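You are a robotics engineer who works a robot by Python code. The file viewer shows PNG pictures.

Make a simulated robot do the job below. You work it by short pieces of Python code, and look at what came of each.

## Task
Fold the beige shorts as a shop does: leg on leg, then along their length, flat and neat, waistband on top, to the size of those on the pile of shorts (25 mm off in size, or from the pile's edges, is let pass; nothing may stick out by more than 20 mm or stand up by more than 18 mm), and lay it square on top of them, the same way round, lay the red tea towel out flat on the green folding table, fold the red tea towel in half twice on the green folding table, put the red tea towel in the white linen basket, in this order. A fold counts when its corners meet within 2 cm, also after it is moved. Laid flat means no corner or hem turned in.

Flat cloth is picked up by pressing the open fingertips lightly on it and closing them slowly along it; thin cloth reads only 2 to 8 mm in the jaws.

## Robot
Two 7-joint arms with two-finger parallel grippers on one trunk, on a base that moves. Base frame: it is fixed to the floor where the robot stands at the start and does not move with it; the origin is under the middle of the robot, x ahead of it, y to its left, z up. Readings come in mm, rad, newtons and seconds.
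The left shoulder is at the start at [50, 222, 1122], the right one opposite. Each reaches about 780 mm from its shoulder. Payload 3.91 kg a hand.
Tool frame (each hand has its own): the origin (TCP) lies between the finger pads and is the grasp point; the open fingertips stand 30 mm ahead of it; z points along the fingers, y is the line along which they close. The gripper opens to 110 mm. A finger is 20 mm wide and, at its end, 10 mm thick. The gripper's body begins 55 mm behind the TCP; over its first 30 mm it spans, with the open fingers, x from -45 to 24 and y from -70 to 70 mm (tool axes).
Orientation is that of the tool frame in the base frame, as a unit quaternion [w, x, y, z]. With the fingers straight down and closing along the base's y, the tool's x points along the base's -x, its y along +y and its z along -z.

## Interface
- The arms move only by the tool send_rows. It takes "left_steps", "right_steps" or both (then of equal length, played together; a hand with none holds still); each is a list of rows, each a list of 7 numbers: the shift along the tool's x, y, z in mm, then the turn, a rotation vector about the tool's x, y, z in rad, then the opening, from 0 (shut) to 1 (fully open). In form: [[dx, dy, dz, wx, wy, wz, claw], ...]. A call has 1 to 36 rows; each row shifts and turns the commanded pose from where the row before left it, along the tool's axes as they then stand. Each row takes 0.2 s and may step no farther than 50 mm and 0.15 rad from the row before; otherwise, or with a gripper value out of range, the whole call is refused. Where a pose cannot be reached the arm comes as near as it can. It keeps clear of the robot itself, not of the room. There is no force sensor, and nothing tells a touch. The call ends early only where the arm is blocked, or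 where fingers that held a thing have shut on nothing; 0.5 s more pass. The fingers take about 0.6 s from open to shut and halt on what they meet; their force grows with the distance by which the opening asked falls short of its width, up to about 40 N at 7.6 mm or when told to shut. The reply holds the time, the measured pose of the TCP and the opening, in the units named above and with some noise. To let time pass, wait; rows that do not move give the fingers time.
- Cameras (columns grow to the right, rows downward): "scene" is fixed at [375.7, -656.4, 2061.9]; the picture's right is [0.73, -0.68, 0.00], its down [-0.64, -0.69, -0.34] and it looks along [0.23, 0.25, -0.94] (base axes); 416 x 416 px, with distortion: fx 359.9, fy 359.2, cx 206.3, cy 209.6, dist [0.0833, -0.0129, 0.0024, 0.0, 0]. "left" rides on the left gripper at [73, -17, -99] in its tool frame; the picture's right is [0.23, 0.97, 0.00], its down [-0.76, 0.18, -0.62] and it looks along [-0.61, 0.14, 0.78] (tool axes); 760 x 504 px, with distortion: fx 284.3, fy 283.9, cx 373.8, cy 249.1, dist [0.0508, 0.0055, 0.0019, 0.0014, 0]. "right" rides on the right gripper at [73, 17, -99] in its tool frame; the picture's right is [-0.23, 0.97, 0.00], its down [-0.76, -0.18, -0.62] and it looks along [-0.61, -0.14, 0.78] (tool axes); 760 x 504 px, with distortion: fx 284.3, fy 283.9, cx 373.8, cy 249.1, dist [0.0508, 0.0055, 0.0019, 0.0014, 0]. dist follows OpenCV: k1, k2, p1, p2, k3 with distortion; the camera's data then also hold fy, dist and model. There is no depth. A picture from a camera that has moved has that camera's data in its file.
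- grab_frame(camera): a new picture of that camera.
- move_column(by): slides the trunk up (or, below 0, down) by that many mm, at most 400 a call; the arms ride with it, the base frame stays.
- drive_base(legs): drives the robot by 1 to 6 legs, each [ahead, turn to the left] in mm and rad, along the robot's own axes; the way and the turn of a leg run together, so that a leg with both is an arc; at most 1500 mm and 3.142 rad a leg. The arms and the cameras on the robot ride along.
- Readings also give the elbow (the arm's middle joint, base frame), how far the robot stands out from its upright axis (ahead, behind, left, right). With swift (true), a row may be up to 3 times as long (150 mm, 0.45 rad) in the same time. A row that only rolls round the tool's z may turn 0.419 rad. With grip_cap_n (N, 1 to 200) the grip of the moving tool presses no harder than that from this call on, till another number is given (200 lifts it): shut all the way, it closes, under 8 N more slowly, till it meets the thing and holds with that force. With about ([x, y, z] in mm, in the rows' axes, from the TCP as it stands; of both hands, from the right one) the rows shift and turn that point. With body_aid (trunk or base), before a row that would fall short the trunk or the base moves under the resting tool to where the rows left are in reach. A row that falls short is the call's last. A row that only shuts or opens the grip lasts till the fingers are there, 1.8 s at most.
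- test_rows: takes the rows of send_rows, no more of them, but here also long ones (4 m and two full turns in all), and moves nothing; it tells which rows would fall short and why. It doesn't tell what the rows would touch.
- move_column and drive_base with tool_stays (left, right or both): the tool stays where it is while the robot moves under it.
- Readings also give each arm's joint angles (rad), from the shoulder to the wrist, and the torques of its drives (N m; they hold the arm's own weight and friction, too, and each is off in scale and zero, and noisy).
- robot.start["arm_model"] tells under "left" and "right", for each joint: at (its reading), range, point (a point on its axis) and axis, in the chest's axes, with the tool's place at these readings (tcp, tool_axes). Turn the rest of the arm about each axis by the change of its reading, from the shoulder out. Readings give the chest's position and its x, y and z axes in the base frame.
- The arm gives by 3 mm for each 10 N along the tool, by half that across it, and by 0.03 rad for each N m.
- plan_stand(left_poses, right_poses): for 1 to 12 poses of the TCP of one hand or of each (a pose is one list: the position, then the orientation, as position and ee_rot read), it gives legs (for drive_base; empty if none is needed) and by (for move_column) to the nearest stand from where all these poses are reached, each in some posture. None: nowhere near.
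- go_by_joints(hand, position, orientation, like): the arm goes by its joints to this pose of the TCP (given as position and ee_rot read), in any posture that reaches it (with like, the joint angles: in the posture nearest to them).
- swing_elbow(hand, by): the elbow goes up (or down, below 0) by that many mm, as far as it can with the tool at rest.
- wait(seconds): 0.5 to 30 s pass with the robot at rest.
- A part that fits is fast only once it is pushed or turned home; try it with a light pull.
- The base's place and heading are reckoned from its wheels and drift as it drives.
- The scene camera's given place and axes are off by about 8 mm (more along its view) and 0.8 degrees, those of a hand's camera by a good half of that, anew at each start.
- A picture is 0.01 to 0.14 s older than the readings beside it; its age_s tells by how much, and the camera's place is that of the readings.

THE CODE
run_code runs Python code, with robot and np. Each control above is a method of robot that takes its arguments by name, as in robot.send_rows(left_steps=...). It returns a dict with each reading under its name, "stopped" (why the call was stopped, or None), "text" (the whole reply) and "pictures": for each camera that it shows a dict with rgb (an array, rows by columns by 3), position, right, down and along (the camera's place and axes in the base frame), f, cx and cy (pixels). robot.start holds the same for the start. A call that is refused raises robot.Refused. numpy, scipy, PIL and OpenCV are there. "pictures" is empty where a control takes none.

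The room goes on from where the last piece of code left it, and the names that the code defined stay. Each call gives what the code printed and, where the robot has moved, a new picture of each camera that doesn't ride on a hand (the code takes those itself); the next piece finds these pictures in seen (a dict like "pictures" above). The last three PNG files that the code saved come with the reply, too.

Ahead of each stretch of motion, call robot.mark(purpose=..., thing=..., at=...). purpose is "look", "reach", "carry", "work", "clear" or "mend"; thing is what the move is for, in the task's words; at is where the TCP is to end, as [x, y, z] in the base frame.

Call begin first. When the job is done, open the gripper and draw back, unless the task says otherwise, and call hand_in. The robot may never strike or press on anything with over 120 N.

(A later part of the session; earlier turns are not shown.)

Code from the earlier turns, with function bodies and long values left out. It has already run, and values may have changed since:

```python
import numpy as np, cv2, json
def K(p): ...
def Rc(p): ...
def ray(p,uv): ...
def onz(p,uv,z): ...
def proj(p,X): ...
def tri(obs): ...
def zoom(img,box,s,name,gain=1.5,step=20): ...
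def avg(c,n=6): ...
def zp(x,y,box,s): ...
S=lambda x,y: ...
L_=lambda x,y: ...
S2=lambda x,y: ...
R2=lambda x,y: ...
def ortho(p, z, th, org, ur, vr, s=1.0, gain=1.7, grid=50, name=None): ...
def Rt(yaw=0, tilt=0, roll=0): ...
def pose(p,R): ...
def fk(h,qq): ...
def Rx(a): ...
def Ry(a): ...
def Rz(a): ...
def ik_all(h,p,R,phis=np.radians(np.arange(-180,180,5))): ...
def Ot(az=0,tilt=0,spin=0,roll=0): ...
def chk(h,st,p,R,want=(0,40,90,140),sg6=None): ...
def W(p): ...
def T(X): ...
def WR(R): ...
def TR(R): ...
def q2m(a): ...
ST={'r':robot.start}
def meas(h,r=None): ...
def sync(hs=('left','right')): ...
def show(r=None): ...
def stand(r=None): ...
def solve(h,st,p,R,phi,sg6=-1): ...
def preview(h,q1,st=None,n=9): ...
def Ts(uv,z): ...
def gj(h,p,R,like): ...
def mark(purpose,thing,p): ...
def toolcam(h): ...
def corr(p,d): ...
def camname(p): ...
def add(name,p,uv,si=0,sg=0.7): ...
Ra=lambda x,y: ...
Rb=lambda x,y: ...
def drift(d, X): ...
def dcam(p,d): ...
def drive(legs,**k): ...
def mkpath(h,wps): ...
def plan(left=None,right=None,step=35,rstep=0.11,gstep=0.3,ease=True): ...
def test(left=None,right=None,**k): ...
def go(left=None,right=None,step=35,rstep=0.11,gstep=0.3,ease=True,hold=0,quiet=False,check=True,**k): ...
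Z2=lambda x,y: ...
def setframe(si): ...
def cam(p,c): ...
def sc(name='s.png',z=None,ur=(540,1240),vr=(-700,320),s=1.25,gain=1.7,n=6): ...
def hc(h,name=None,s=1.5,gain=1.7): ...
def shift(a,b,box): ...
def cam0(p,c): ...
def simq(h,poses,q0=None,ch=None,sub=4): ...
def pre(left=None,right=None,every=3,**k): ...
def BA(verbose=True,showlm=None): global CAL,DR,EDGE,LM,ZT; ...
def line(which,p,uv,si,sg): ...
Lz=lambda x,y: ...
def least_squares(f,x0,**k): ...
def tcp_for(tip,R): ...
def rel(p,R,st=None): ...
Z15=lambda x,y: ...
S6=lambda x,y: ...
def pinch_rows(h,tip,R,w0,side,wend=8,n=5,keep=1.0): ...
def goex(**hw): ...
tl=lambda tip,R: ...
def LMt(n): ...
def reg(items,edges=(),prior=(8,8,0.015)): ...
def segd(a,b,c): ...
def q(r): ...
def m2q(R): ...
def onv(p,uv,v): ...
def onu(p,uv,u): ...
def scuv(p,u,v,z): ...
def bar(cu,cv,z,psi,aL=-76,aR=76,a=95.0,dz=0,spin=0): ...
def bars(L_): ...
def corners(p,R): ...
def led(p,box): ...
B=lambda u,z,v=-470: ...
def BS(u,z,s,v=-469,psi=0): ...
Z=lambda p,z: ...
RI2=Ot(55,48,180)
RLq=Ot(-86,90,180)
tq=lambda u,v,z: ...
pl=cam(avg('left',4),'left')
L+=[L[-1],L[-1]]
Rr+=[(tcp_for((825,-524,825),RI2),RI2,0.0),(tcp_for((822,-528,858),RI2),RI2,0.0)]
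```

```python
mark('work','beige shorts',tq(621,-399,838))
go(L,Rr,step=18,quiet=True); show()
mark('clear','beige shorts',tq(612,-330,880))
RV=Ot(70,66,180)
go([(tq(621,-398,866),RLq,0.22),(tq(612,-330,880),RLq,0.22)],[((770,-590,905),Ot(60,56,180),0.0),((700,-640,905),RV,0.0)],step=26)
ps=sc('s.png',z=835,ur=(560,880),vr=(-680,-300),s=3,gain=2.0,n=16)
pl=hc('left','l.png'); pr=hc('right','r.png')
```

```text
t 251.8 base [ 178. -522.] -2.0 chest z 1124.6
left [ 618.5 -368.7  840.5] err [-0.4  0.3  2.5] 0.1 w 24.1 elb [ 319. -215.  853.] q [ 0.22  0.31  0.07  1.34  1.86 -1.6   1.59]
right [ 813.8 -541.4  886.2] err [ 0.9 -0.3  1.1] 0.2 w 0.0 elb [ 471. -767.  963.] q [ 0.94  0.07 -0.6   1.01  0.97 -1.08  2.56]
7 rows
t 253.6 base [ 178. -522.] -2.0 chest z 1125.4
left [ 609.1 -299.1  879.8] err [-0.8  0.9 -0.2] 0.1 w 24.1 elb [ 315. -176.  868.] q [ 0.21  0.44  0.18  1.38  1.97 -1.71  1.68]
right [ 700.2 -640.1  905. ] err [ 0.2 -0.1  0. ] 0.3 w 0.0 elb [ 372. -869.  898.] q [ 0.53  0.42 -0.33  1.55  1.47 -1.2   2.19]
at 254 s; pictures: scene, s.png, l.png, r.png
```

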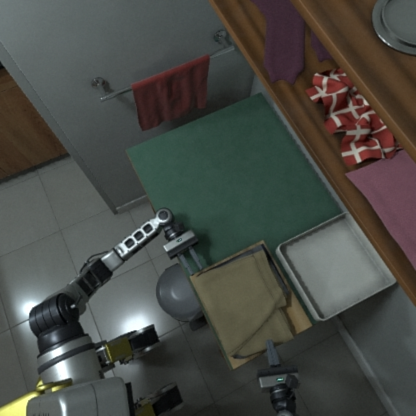

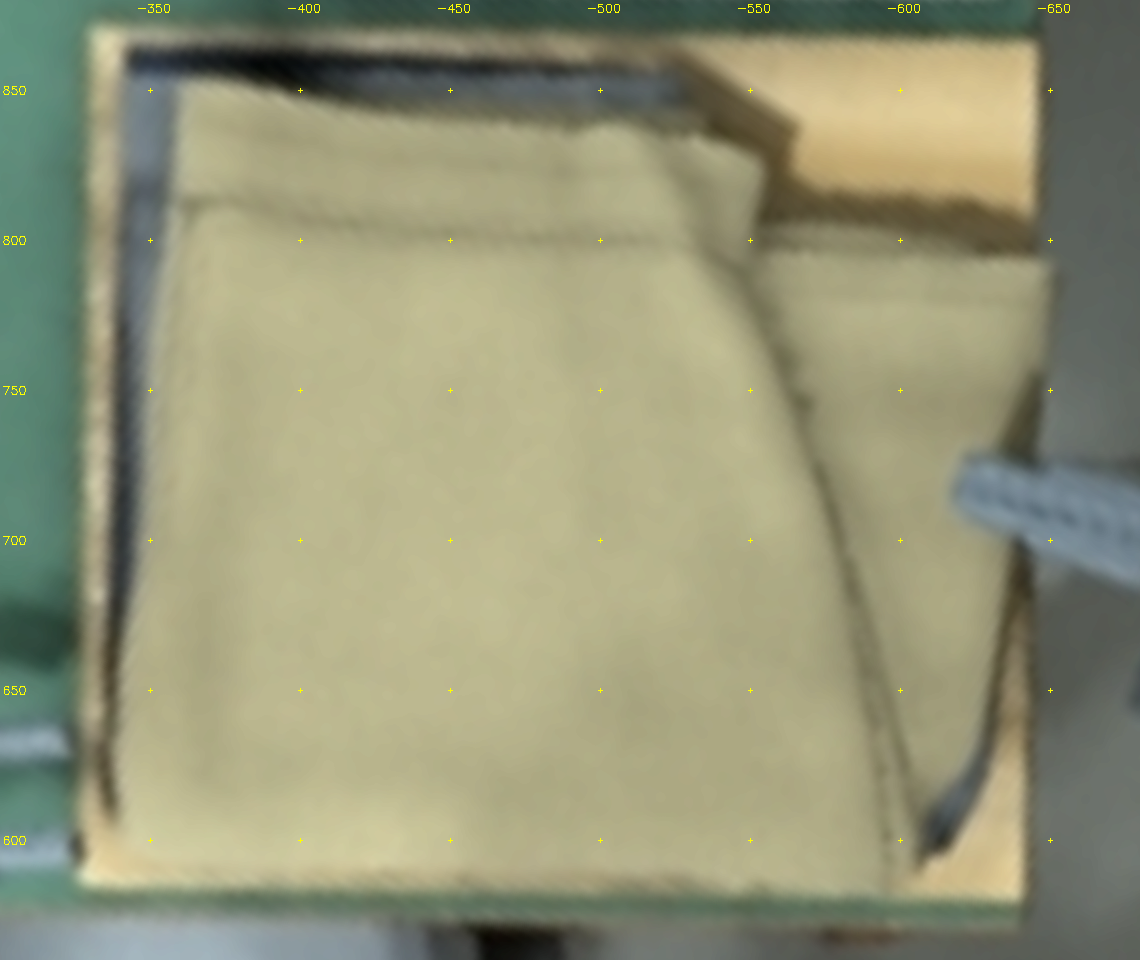

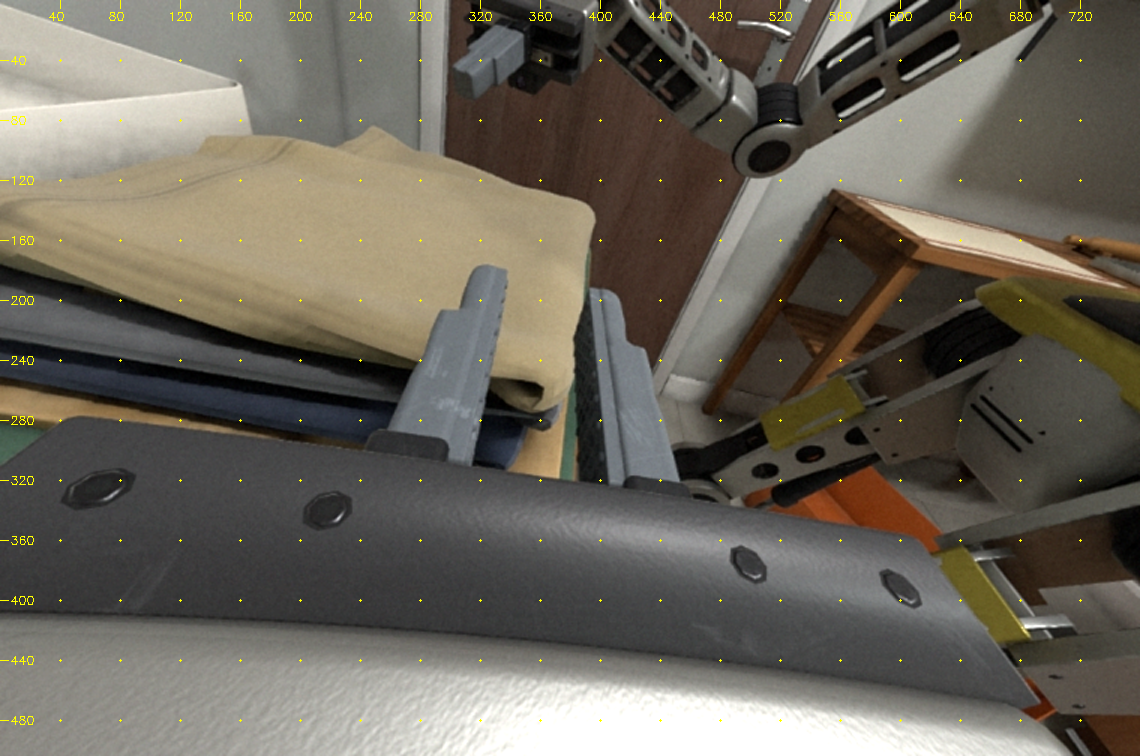

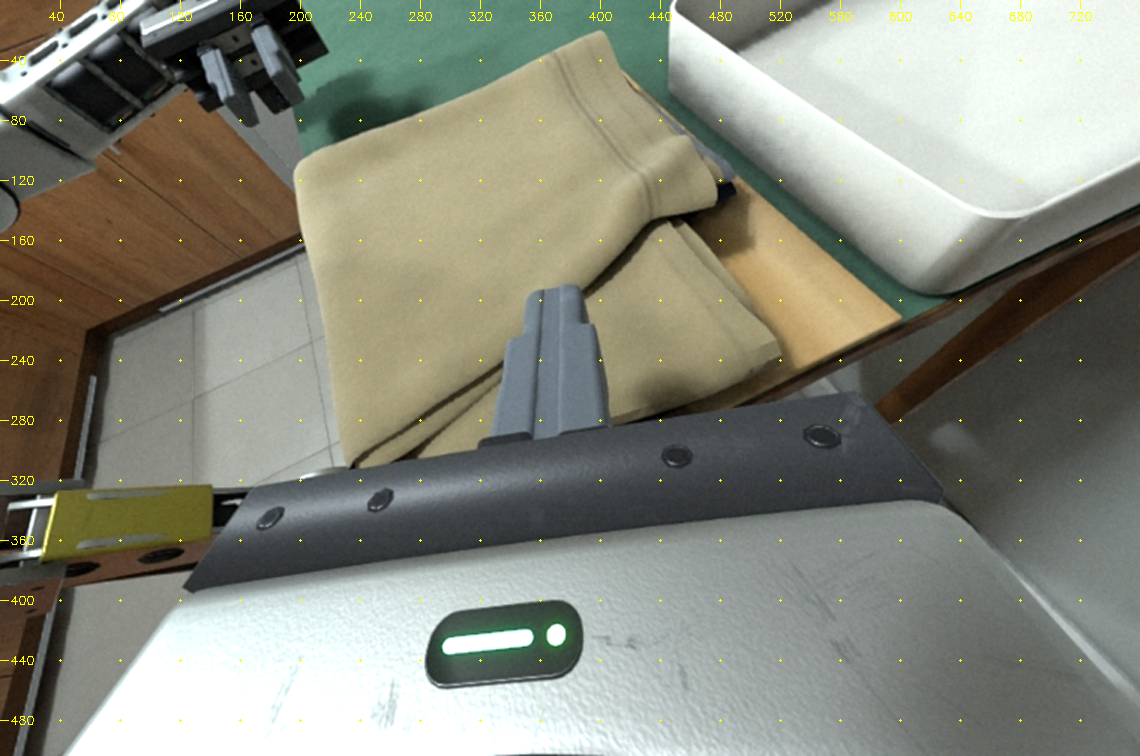

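```python
prF=cam(avg('right',6),'right'); plF=cam(avg('left',6),'left')
zoom(prF,(180,10,540,260),3.2,'r.png',1.5,20)
for uv in [(200,107),(215,100),(240,90),(280,80),(330,55),(400,21)]: print('left edge',uv,onv(prF,uv,-346).round(),onv(prF,uv,-356).round())
print('waist R',tri([(ps,scuv(ps,826,-555,835)),(prF,(478,128))]))
LI=Ot(-52,48,180)
t0L,t0R=np.array([826,-392,825.5]),np.array([812,-522,825.5])
dL,dR=np.array([5,25,0]),np.array([17,24,0])
up=lambda z:np.array([0,0,z])
L=[(tcp_for((720,-360,885),Ot(-70,66,180)),Ot(-70,66,180),0.0),(tcp_for(t0L+[-8,2,40],LI),LI,0.0),(tcp_for(t0L+up(18),LI),LI,0.0),(tcp_for(t0L,LI),LI,0.0)]
Rr=[(tcp_for((765,-565,885),Ot(62,56,180)),Ot(62,56,180),0.0),(tcp_for(t0R+[-6,-2,40],RI2),RI2,0.0),(tcp_for(t0R+up(18),RI2),RI2,0.0),(tcp_for(t0R,RI2),RI2,0.0)]
pre(L,Rr,every=5,step=24)
```

```text
left edge (200, 107) [ 609. -346.  846.] [ 611. -356.  851.]
left edge (215, 100) [ 627. -346.  846.] [ 629. -356.  850.]
left edge (240, 90) [ 657. -346.  844.] [ 658. -356.  849.]
left edge (280, 80) [ 702. -346.  835.] [ 702. -356.  840.]
left edge (330, 55) [ 768. -346.  834.] [ 766. -356.  839.]
left edge (400, 21) [ 860. -346.  831.] [ 856. -356.  837.]
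waist R (array([ 824.117, -554.646,  840.992]), [0.5, 0.5])
l 0 tcp [ 622. -304.  885.] wr [ 602. -115.  894.] elb [ 321. -175.  870.] [ 0.23  0.45  0.16  1.41  1.93 -1.66  1.72] 0
l 5 tcp [ 730. -345.  906.] wr [ 664. -190.  992.] elb [ 390. -178.  903.] [ 0.52  0.46 -0.1   1.46  1.43 -1.36  2.14] 0
l 10 tcp [ 816. -379.  863.] wr [ 729. -268.  990.] elb [ 450. -223.  934.] [ 0.77  0.32 -0.33  1.15  1.03 -1.19  2.39] 0
l 11 tcp [ 816. -379.  853.] wr [ 729. -268.  980.] elb [ 448. -224.  932.] [ 0.76  0.32 -0.33  1.13  1.03 -1.17  2.37] 0
r 0 tcp [ 707. -633.  906.] wr [ 646. -794.  987.] elb [ 379. -864.  901.] [ 0.56  0.4  -0.35  1.53  1.44 -1.19  2.23] 0
r 5 tcp [ 764. -573.  909.] wr [ 688. -708. 1019.] elb [ 436. -817.  931.] [ 0.78  0.24 -0.53  1.36  1.11 -1.15  2.51] 0
r 10 tcp [ 803. -535.  863.] wr [ 722. -651.  990.] elb [ 461. -768.  950.] [ 0.89  0.08 -0.63  1.04  0.96 -1.04  2.56] 0
r 11 tcp [ 803. -535.  853.] wr [ 722. -651.  980.] elb [ 459. -767.  948.] [ 0.88  0.07 -0.63  1.02  0.96 -1.02  2.54] 0
12 rows: every row is in reach
at 254 s; pictures: scene, r.png
```

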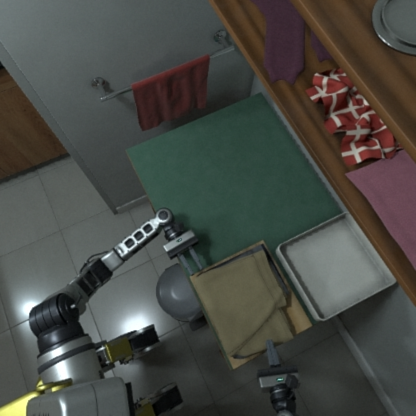

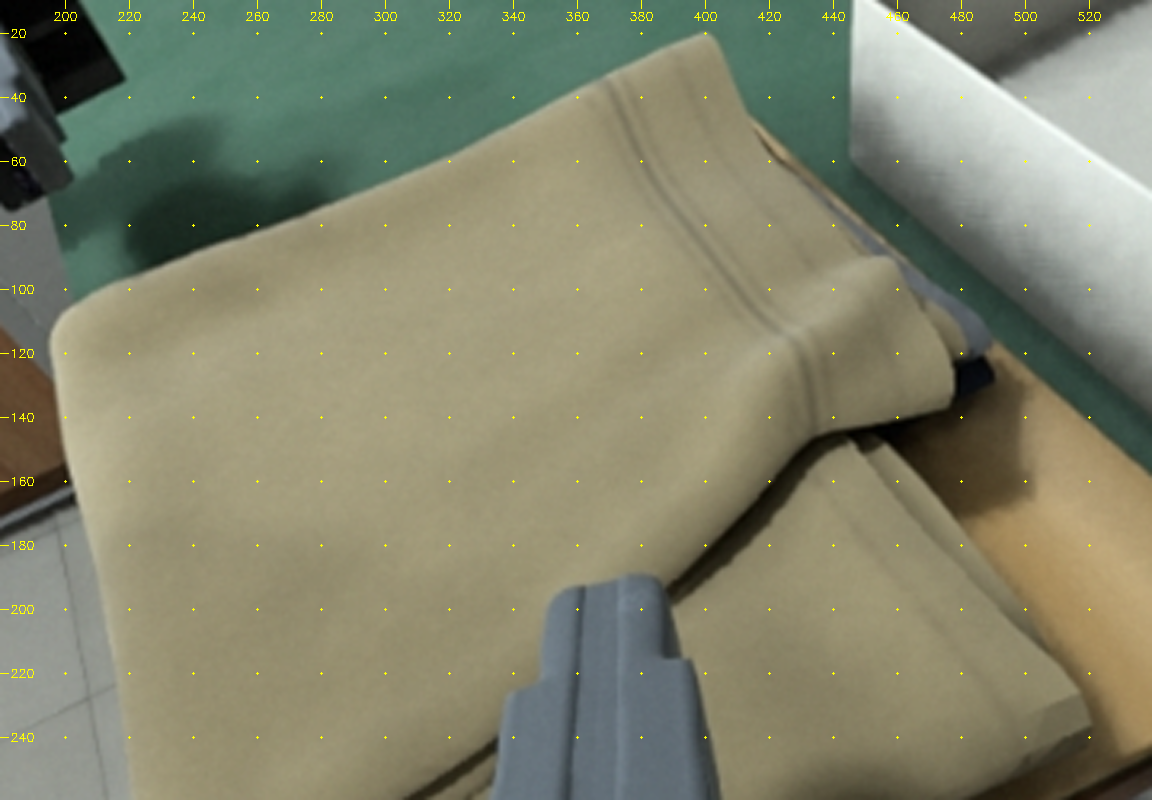

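```python
mark('mend','beige shorts',tcp_for(t0L+dL,LI))
go(L,Rr,step=24,quiet=True); show()
n=5
goex(left=[(tcp_for(t0L+dL*k/n,LI),LI,0.0) for k in range(1,n+1)]+[(tcp_for(t0L+dL,LI),LI,0.0)],right=[(tcp_for(t0R+dR*k/n,RI2),RI2,0.0) for k in range(1,n+1)]+[(tcp_for(t0R+dR,RI2),RI2,0.0)])
ps=sc('s.png',z=835,ur=(560,880),vr=(-680,-300),s=3,gain=2.0,n=12)
pl=hc('left','l.png'); pr=hc('right','r.png')
```

```text
t 256.5 base [ 178. -522.] -2.0 chest z 1125.5
left [ 815.4 -378.   853.8] err [-0.8  1.4  1.2] 0.3 w 0.0 elb [ 447. -223.  931.] q [ 0.75  0.32 -0.33  1.14  1.03 -1.17  2.37]
right [ 804.4 -535.1  855.2] err [ 1.6 -0.   2.6] 0.6 w 0.0 elb [ 460. -764.  948.] q [ 0.88  0.06 -0.6   1.01  0.96 -1.02  2.53]
t 257.9 base [ 178. -522.] -2.0 chest z 1125.4
left [ 820.1 -353.2  853.8] err [-1.1  1.2  1.2] 0.3 w 0.0 elb [ 449. -215.  937.] q [ 0.77  0.35 -0.3   1.09  1.07 -1.18  2.31]
right [ 820.3 -511.2  854.1] err [ 0.5 -0.2  1.5] 0.2 w 0.0 elb [ 473. -738.  967.] q [ 0.96 -0.03 -0.61  0.83  0.95 -0.97  2.48]
at 258 s; pictures: scene, s.png, l.png, r.png
```

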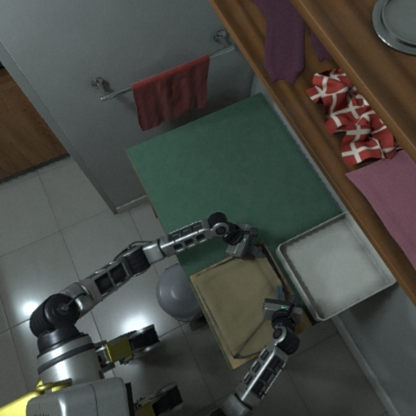

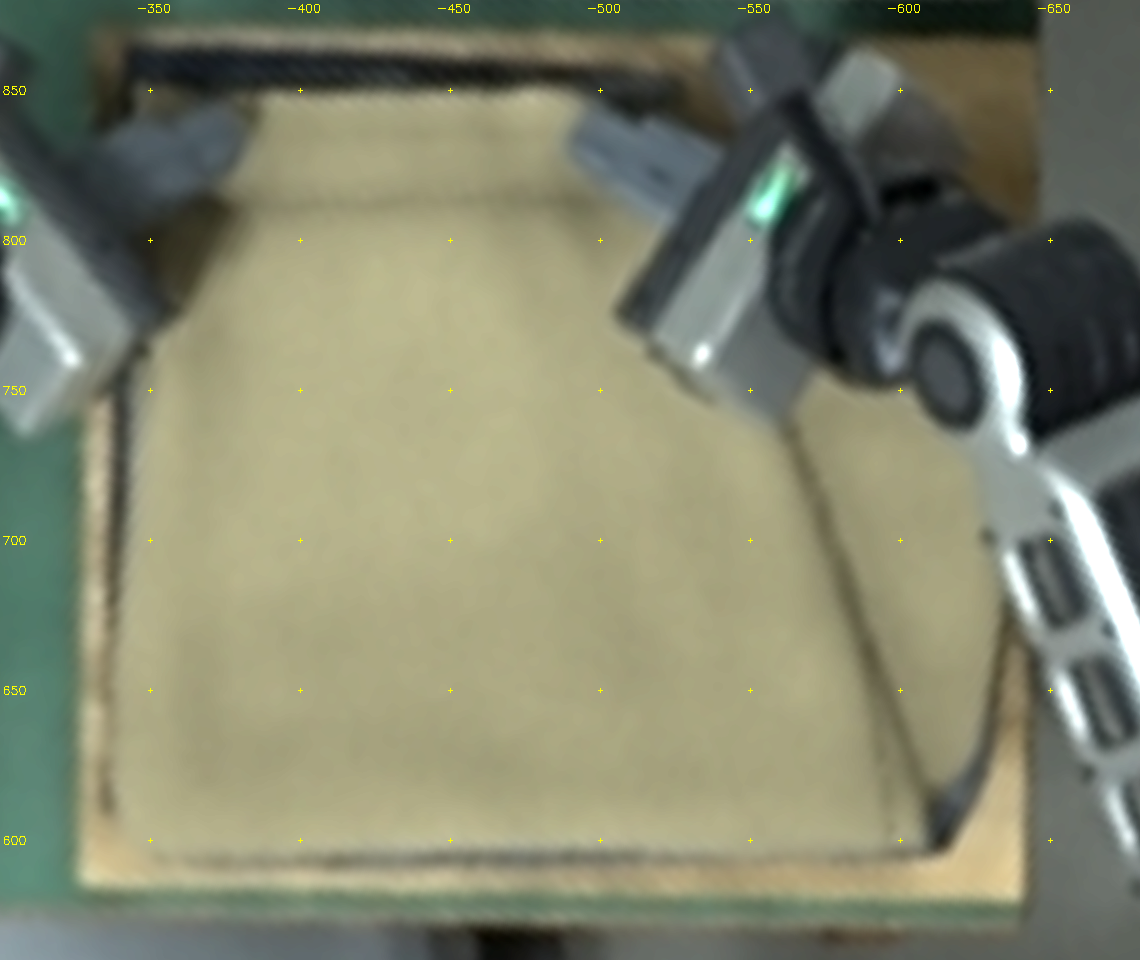

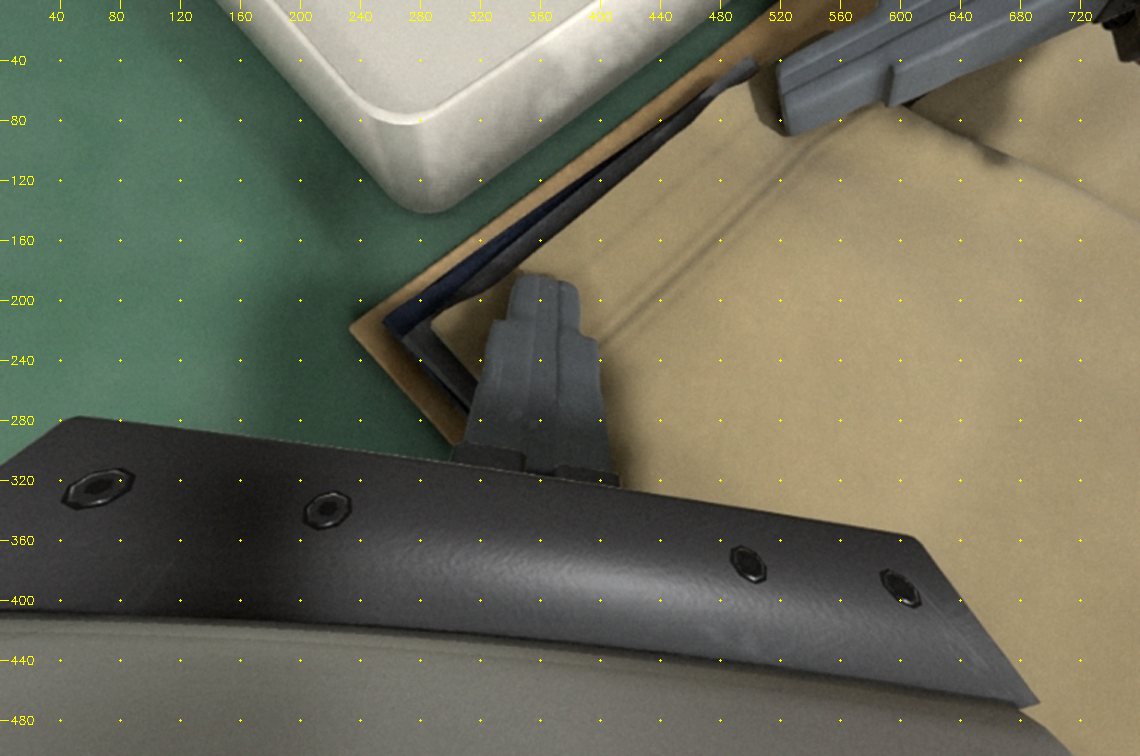

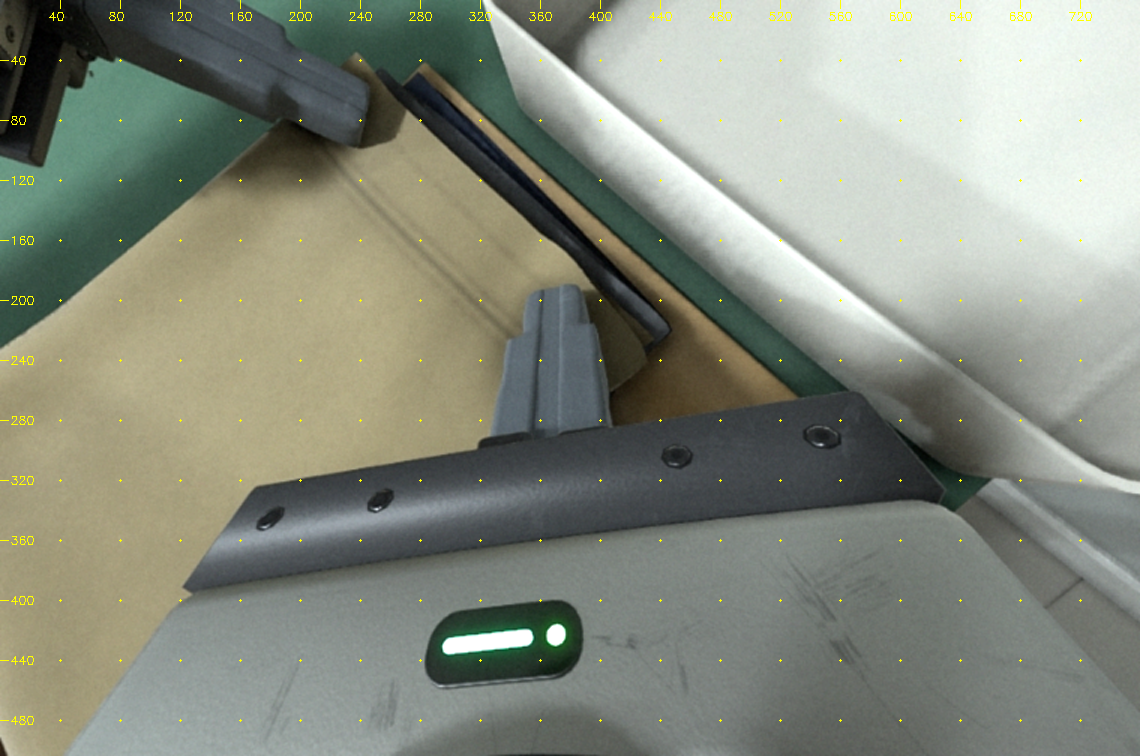

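```python
mark('clear','beige shorts',(640,-290,900))
LV=Ot(-70,76,180); RV=Ot(72,76,180)
go([(tcp_for(t0L+dL+up(30),LI),LI,0.0),((750,-320,905),Ot(-60,60,180),0.0),((650,-280,885),LV,0.0)],[(tcp_for(t0R+dR+up(30),RI2),RI2,0.0),((750,-600,908),Ot(63,60,180),0.0),((655,-680,885),RV,0.0)],step=28)
ps=sc('s.png',z=835,ur=(560,880),vr=(-680,-300),s=3,gain=2.0,n=16)
plF=cam(avg('left',6),'left'); prF=cam(avg('right',6),'right')
zoom(plF,(40,20,520,300),2.4,'l.png',1.6,20); zoom(prF,(200,20,680,300),2.4,'r.png',1.6,20)
```

```text
11 rows
t 260.7 base [ 178. -522.] -2.0 chest z 1125.0
left [ 648.7 -279.1  885.9] err [-1.3  0.9  0.9] 0.5 w 0.0 elb [ 306. -158.  874.] q [ 0.18  0.51  0.2   1.56  1.75 -1.44  1.87]
right [ 655.4 -679.9  885.2] err [0.4 0.1 0.2] 0.2 w 0.0 elb [ 316. -880.  875.] q [ 0.31  0.46 -0.16  1.6   1.7  -1.23  1.95]
at 261 s; pictures: scene, s.png, l.png, r.png
```

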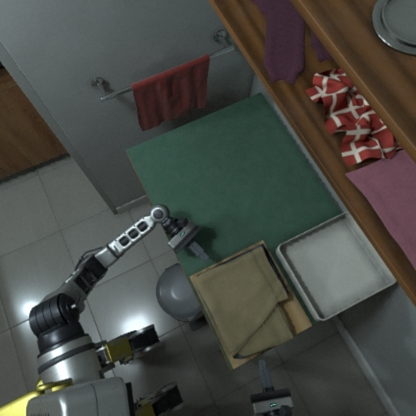

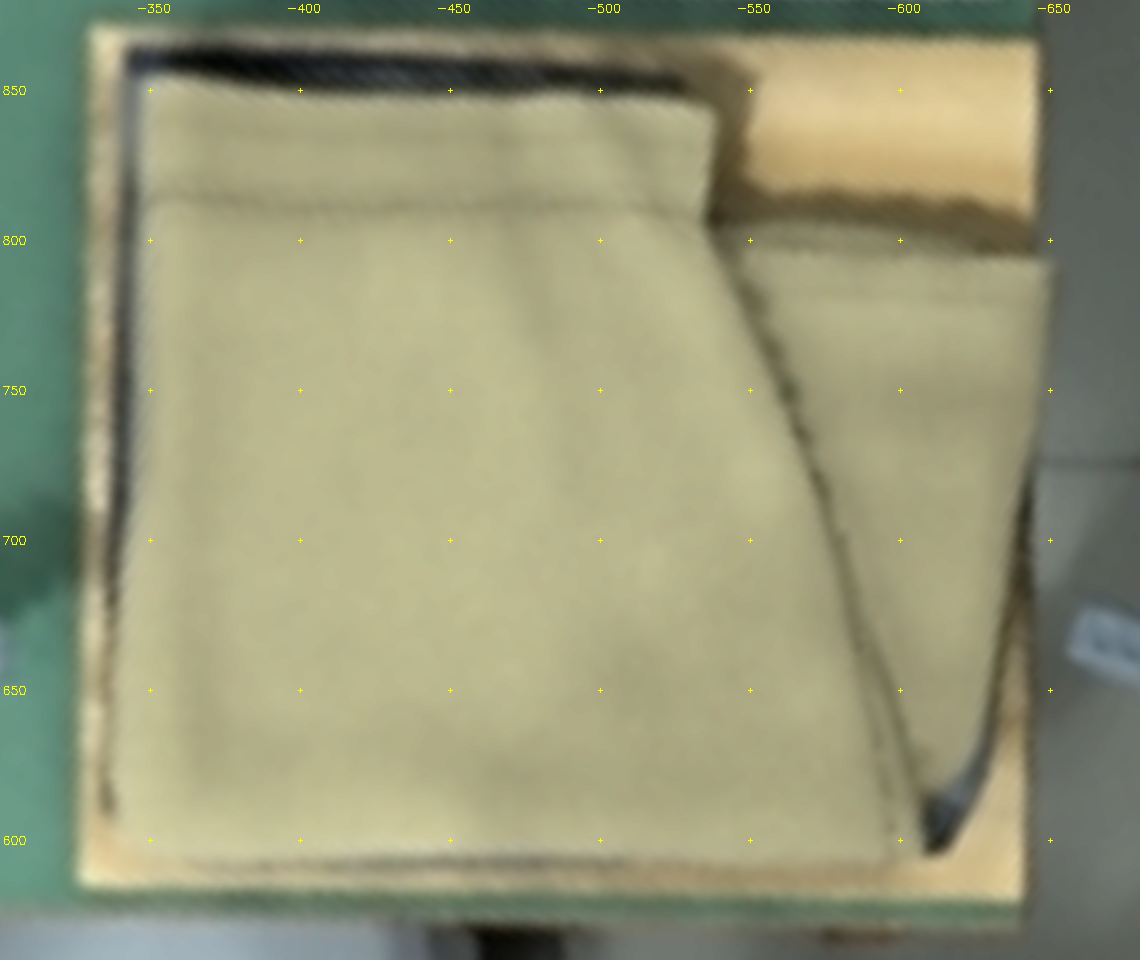

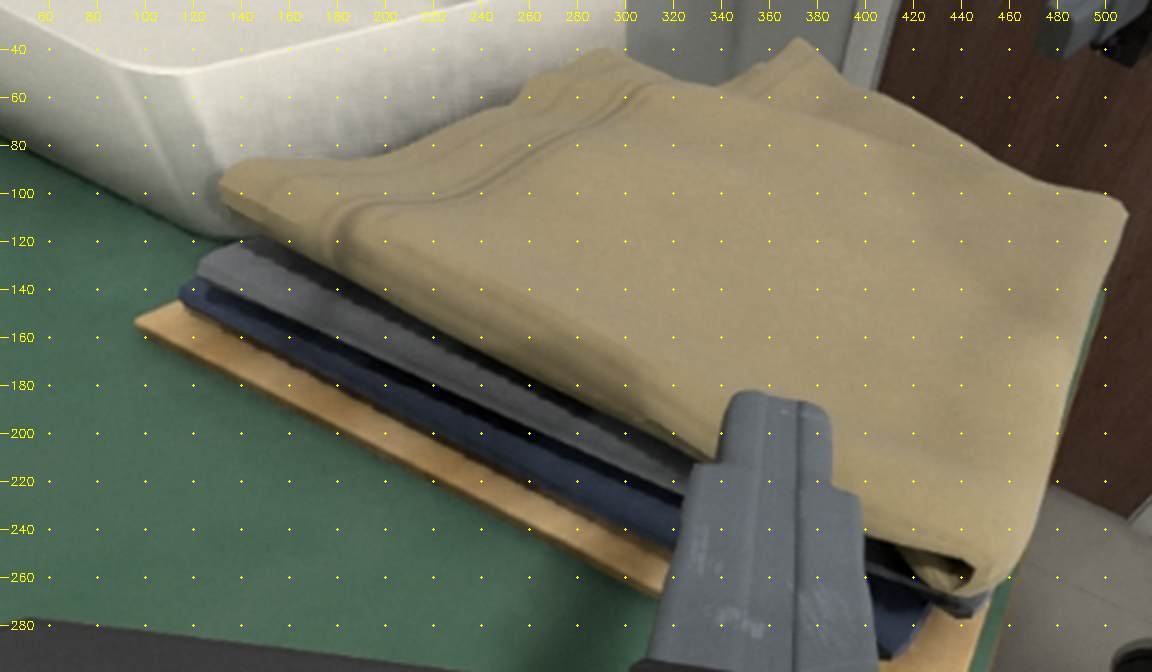

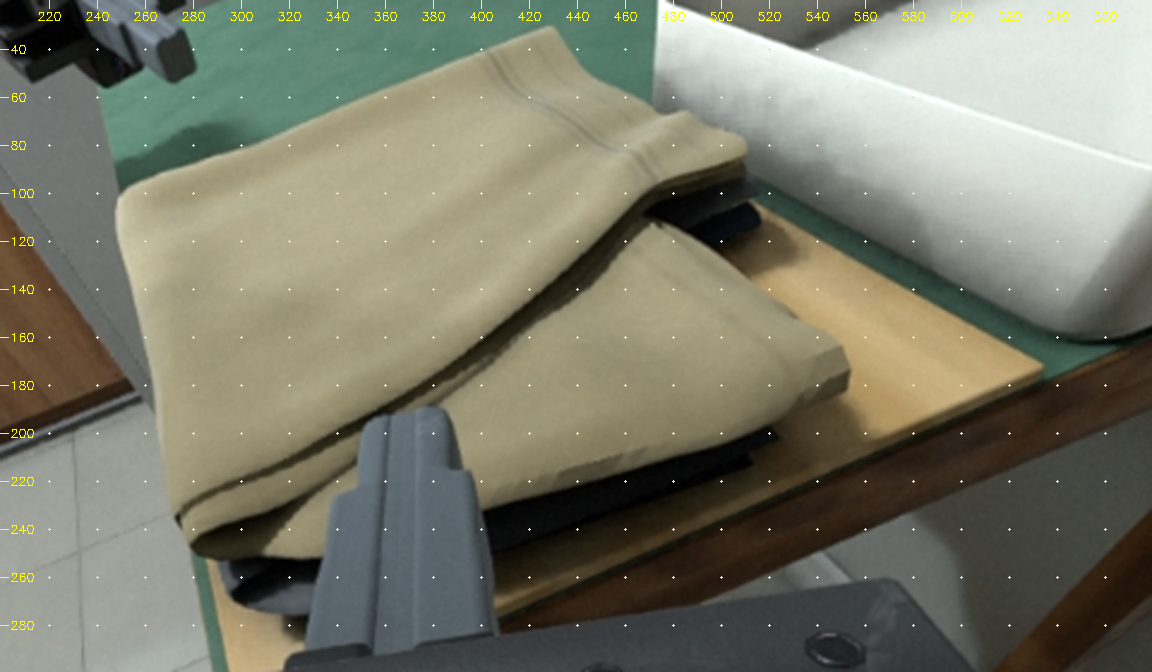

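```python
for uv in [(252,98),(262,93),(280,88),(310,79),(360,56),(428,31)]: print('left edge',uv,[onv(prF,uv,v).round().tolist() for v in (-343,-350,-358)])
for uv in [(505,103),(490,99),(470,93),(440,76)]: print('right edge',uv,[onv(plF,uv,v).round().tolist() for v in (-592,-575)])
print('ridge',tri([(plF,(262,50)),(prF,(486,66))]),'waistR',tri([(plF,(293,40)),(prF,(509,78))]),'waistL',tri([(plF,(140,86)),(prF,(429,31))]))
print('hem',tri([(plF,(373,36)),(prF,(551,165))]))
print('grey FL',tri([(plF,(123,130)),(ps,(260,244.5))]))
for uv in [(415,228),(440,235),(400,222),(430,250),(445,253)]: print('near-left',uv,[onv(plF,uv,v).round().tolist() for v in (-337,-345,-352)])
# bound for the top of the left end from both sides: rays in the plane u=620
def yz(p,uv): r=ray(p,uv); return p['position'],r
```

```text
left edge (252, 98) [[606.0, -343.0, 846.0], [607.0, -350.0, 848.0], [608.0, -358.0, 851.0]]
left edge (262, 93) [[621.0, -343.0, 847.0], [621.0, -350.0, 849.0], [622.0, -358.0, 852.0]]
left edge (280, 88) [[644.0, -343.0, 844.0], [644.0, -350.0, 847.0], [644.0, -358.0, 849.0]]
left edge (310, 79) [[685.0, -343.0, 841.0], [684.0, -350.0, 843.0], [684.0, -358.0, 846.0]]
left edge (360, 56) [[758.0, -343.0, 842.0], [756.0, -350.0, 845.0], [754.0, -358.0, 848.0]]
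left edge (428, 31) [[856.0, -343.0, 837.0], [853.0, -350.0, 840.0], [849.0, -358.0, 842.0]]
right edge (505, 103) [[599.0, -592.0, 841.0], [601.0, -575.0, 847.0]]
right edge (490, 99) [[617.0, -592.0, 839.0], [617.0, -575.0, 845.0]]
right edge (470, 93) [[641.0, -592.0, 837.0], [640.0, -575.0, 843.0]]
right edge (440, 76) [[681.0, -592.0, 841.0], [679.0, -575.0, 847.0]]
ridge (array([ 847.678, -485.971,  835.506]), [1.3, 1.3]) waistR (array([ 841.036, -530.148,  838.492]), [2.4, 2.4]) waistL (array([ 851.054, -355.164,  840.021]), [1.1, 1.1])
hem (array([ 792.302, -643.547,  835.315]), [1.9, 1.9])
grey FL (array([ 861.727, -337.223,  807.76 ]), [0.6, 0.6])
near-left (415, 228) [[630.0, -337.0, 849.0], [630.0, -345.0, 841.0], [629.0, -352.0, 835.0]]
near-left (440, 235) [[615.0, -337.0, 853.0], [614.0, -345.0, 845.0], [613.0, -352.0, 839.0]]
near-left (400, 222) [[640.0, -337.0, 848.0], [640.0, -345.0, 841.0], [641.0, -352.0, 834.0]]
near-left (430, 250) [[615.0, -337.0, 837.0], [614.0, -345.0, 829.0], [613.0, -352.0, 821.0]]
near-left (445, 253) [[606.0, -337.0, 841.0], [604.0, -345.0, 832.0], [603.0, -352.0, 825.0]]
at 261 s; pictures: none, as the robot has not moved
```

```python
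RLr=Ot(-82,90,180)
tr=lambda u,v,z:np.array([u,v,z],float)-30*RLr[:,2]
mark('work','beige shorts',tr(620,-388,836))
go([(tr(622,-380,880),RLr,0.1),(tr(620,-384,858),RLr,0.1),(tr(620,-389,835.5),RLr,0.1)],None,step=18,hold=2,quiet=True); show()
ST['r']=robot.wait(seconds=10)
mark('clear','beige shorts',tr(612,-300,890))
go([(tr(620,-388,866),RLr,0.1),(tr(612,-296,862),RLr,0.1)],None,step=24,hold=1)
ps=sc('s.png',z=835,ur=(560,880),vr=(-680,-300),s=3,gain=2.0,n=16)
plF=cam(avg('left',6),'left'); prF=cam(avg('right',6),'right')
zoom(plF,(40,40,460,280),2.7,'l.png',1.6,20); zoom(prF,(220,20,460,160),4.8,'r.png',1.6,10)
```

```text
t 262.7 base [ 178. -522.] -2.0 chest z 1125.0
left [ 614.5 -357.9  839.3] err [-1.3  1.4  3.8] 0.6 w 11.1 elb [ 302. -210.  850.] q [ 0.16  0.32  0.1   1.4   1.87 -1.54  1.59]
right [ 655.3 -679.7  885.5] err [0.3 0.3 0.5] 0.2 w 0.0 elb [ 317. -880.  876.] q [ 0.31  0.46 -0.16  1.59  1.7  -1.23  1.95]
8 rows
t 275.0 base [ 178. -522.] -2.0 chest z 1125.0
left [ 606.5 -265.1  863. ] err [-1.4  1.2  1. ] 0.3 w 11.0 elb [ 303. -164.  871.] q [ 0.17  0.48  0.22  1.32  2.   -1.7   1.61]
right [ 655.8 -679.8  885.3] err [0.8 0.2 0.3] 0.3 w 0.0 elb [ 317. -881.  875.] q [ 0.31  0.46 -0.16  1.6   1.7  -1.23  1.95]
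at 275 s; pictures: scene, s.png, l.png, r.png
```

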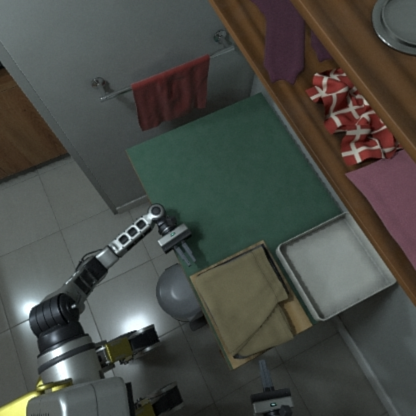

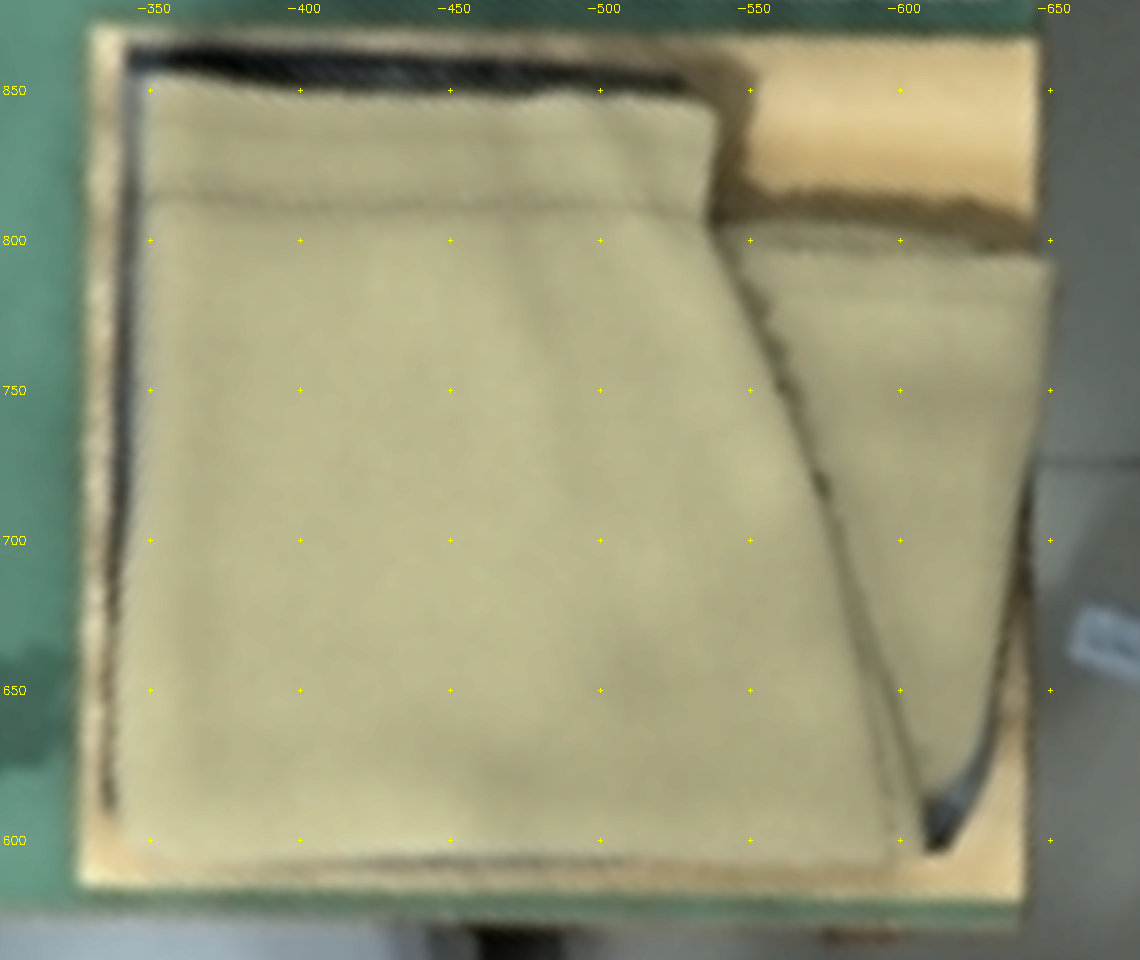

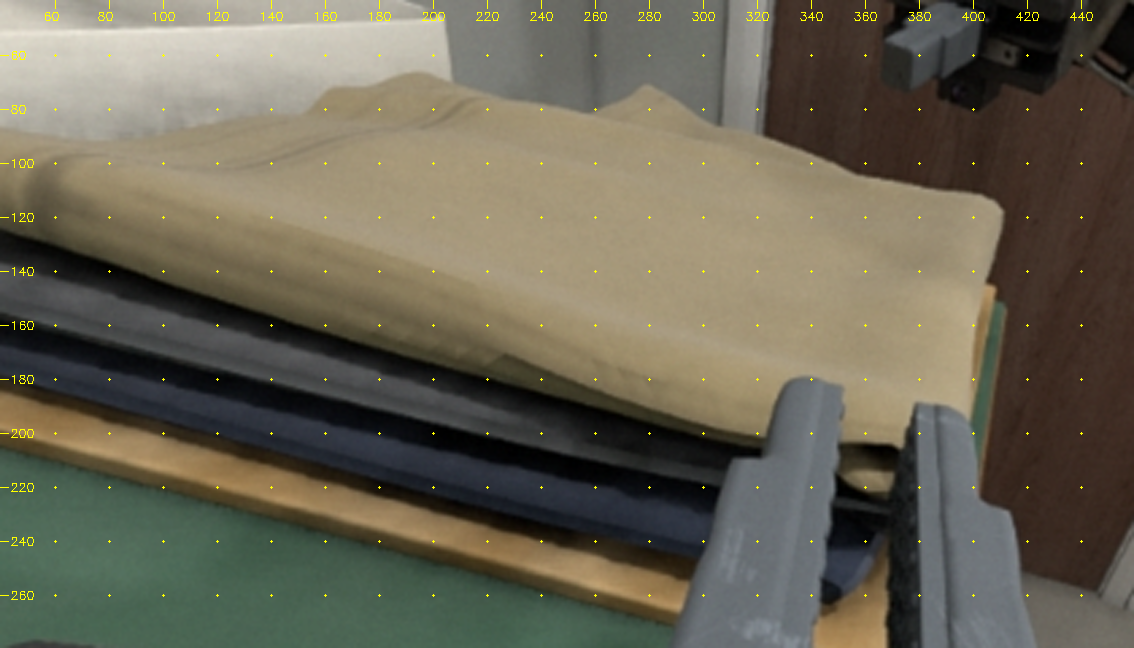

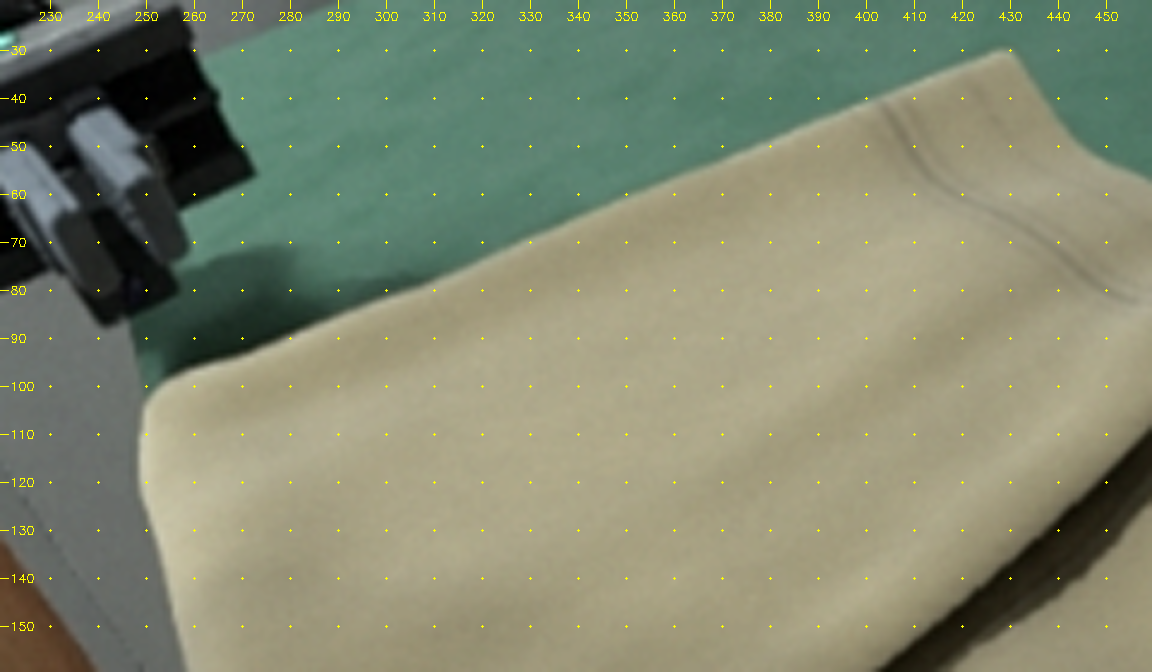

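```python
for uv in [(255,98),(262,96),(280,89)]: print('left edge',uv,onv(prF,uv,-349).round())
S1=(282,27,-3,1125); S2=(282,27,-3,1236)
chk('left',S1,(690,274,838),Ot(8,90,180),want=(0,30))
chk('left',S1,(680,40,1050),Ot(-10,90,180+45),want=(0,30))
chk('right',S1,(840,157,865),Ot(40,88,180),want=(0,40,70))
print(Ot(0,90,180+45)[:,0].round(2))
chk('left',S2,(1078,75,1272),Ot(-14,90,225),want=(0,40))
chk('right',S2,(1078,-195,1272),Ot(0,90,225),want=(0,40))
ps=sc('s.png',z=ZT,n=8)
raw=avg('scene',10); zoom(raw,(85,20,250,150),7,'s2.png',1.8,10)
```

```text
left edge (255, 98) [ 611. -349.  846.]
left edge (262, 96) [ 620. -349.  845.]
left edge (280, 89) [ 644. -349.  845.]
left (282, 27, -3, 1125) (690, 274, 838) d=327
     -A phi [(-20, 125)]
        at 0 [-0.52 -0.03  0.05  2.09 -1.53 -0.13 -1.61] [214. 245. 856.]
        at 30 [-0.48  0.41 -0.23  2.09 -1.4  -0.59 -1.48] [241. 367. 872.]
     +A phi [(-20, 125)]
        at 0 [-0.52 -0.03  0.05  2.09  1.61  0.13  1.53] [214. 245. 856.]
        at 30 [-0.48  0.41 -0.23  2.09  1.74  0.59  1.66] [241. 367. 872.]
     -B phi [(60, 60)]
     +B phi [(60, 60)]
left (282, 27, -3, 1125) (680, 40, 1050) d=240
     -A phi [(-20, 85), (135, 165)]
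        at 0 [ 0.05 -0.05 -0.81  2.43 -0.79 -1.09 -1.92] [371. 214. 830.]
        at 30 [ 0.44  0.24 -1.05  2.43 -0.74 -1.44 -1.55] [480. 293. 864.]
     +A phi [(-20, 80), (140, 165)]
        at 0 [ 0.05 -0.05 -0.81  2.43  2.35  1.09  1.22] [371. 214. 830.]
        at 30 [ 0.44  0.24 -1.05  2.43  2.4   1.44  1.59] [480. 293. 864.]
right (282, 27, -3, 1125) (840, 157, 865) d=508
     -A phi [(-5, 10), (20, 135)]
        at 0 [ 0.39 -0.26 -0.56  1.18  0.89 -0.18  2.25] [ 449. -117.  868.]
        at 40 [ 0.67 -0.   -1.11  1.18 -0.97 -0.23 -1.57] [ 514. -188.  898.]
        at 70 [ 0.95  0.06 -1.56  1.18 -0.99 -0.48 -1.1 ] [ 563. -209.  952.]
     +A phi [(-5, 10), (25, 135)]
        at 0 [ 0.39 -0.26 -0.56  1.18 -2.25  0.18 -0.89] [ 449. -117.  868.]
        at 40 [ 0.67 -0.   -1.11  1.18  2.17  0.23  1.57] [ 514. -188.  898.]
        at 70 [ 0.95  0.06 -1.56  1.18  2.16  0.48  2.05] [ 563. -209.  952.]
[0.   0.71 0.71]
left (282, 27, -3, 1236) (1078, 75, 1272) d=565
     -A phi [(-30, 145)]
        at 0 [ 1.3  -0.17 -0.05  0.68  0.05 -0.41 -2.4 ] [ 628.  181. 1176.]
        at 40 [ 1.38  0.04 -0.7   0.68  0.15 -0.39 -1.8 ] [ 638.  231. 1194.]
right (282, 27, -3, 1236) (1078, -195, 1272) d=568
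     -A phi [(-140, -115), (-65, 35), (70, 140)]
        at 0 [ 1.32 -0.06 -0.01  0.63 -0.01 -0.39  2.37] [ 614. -196. 1182.]
        at 35 [ 1.38  0.12 -0.6   0.63  0.09 -0.38  2.88] [ 613. -238. 1195.]
at 275 s; pictures: s.png, s2.png
```

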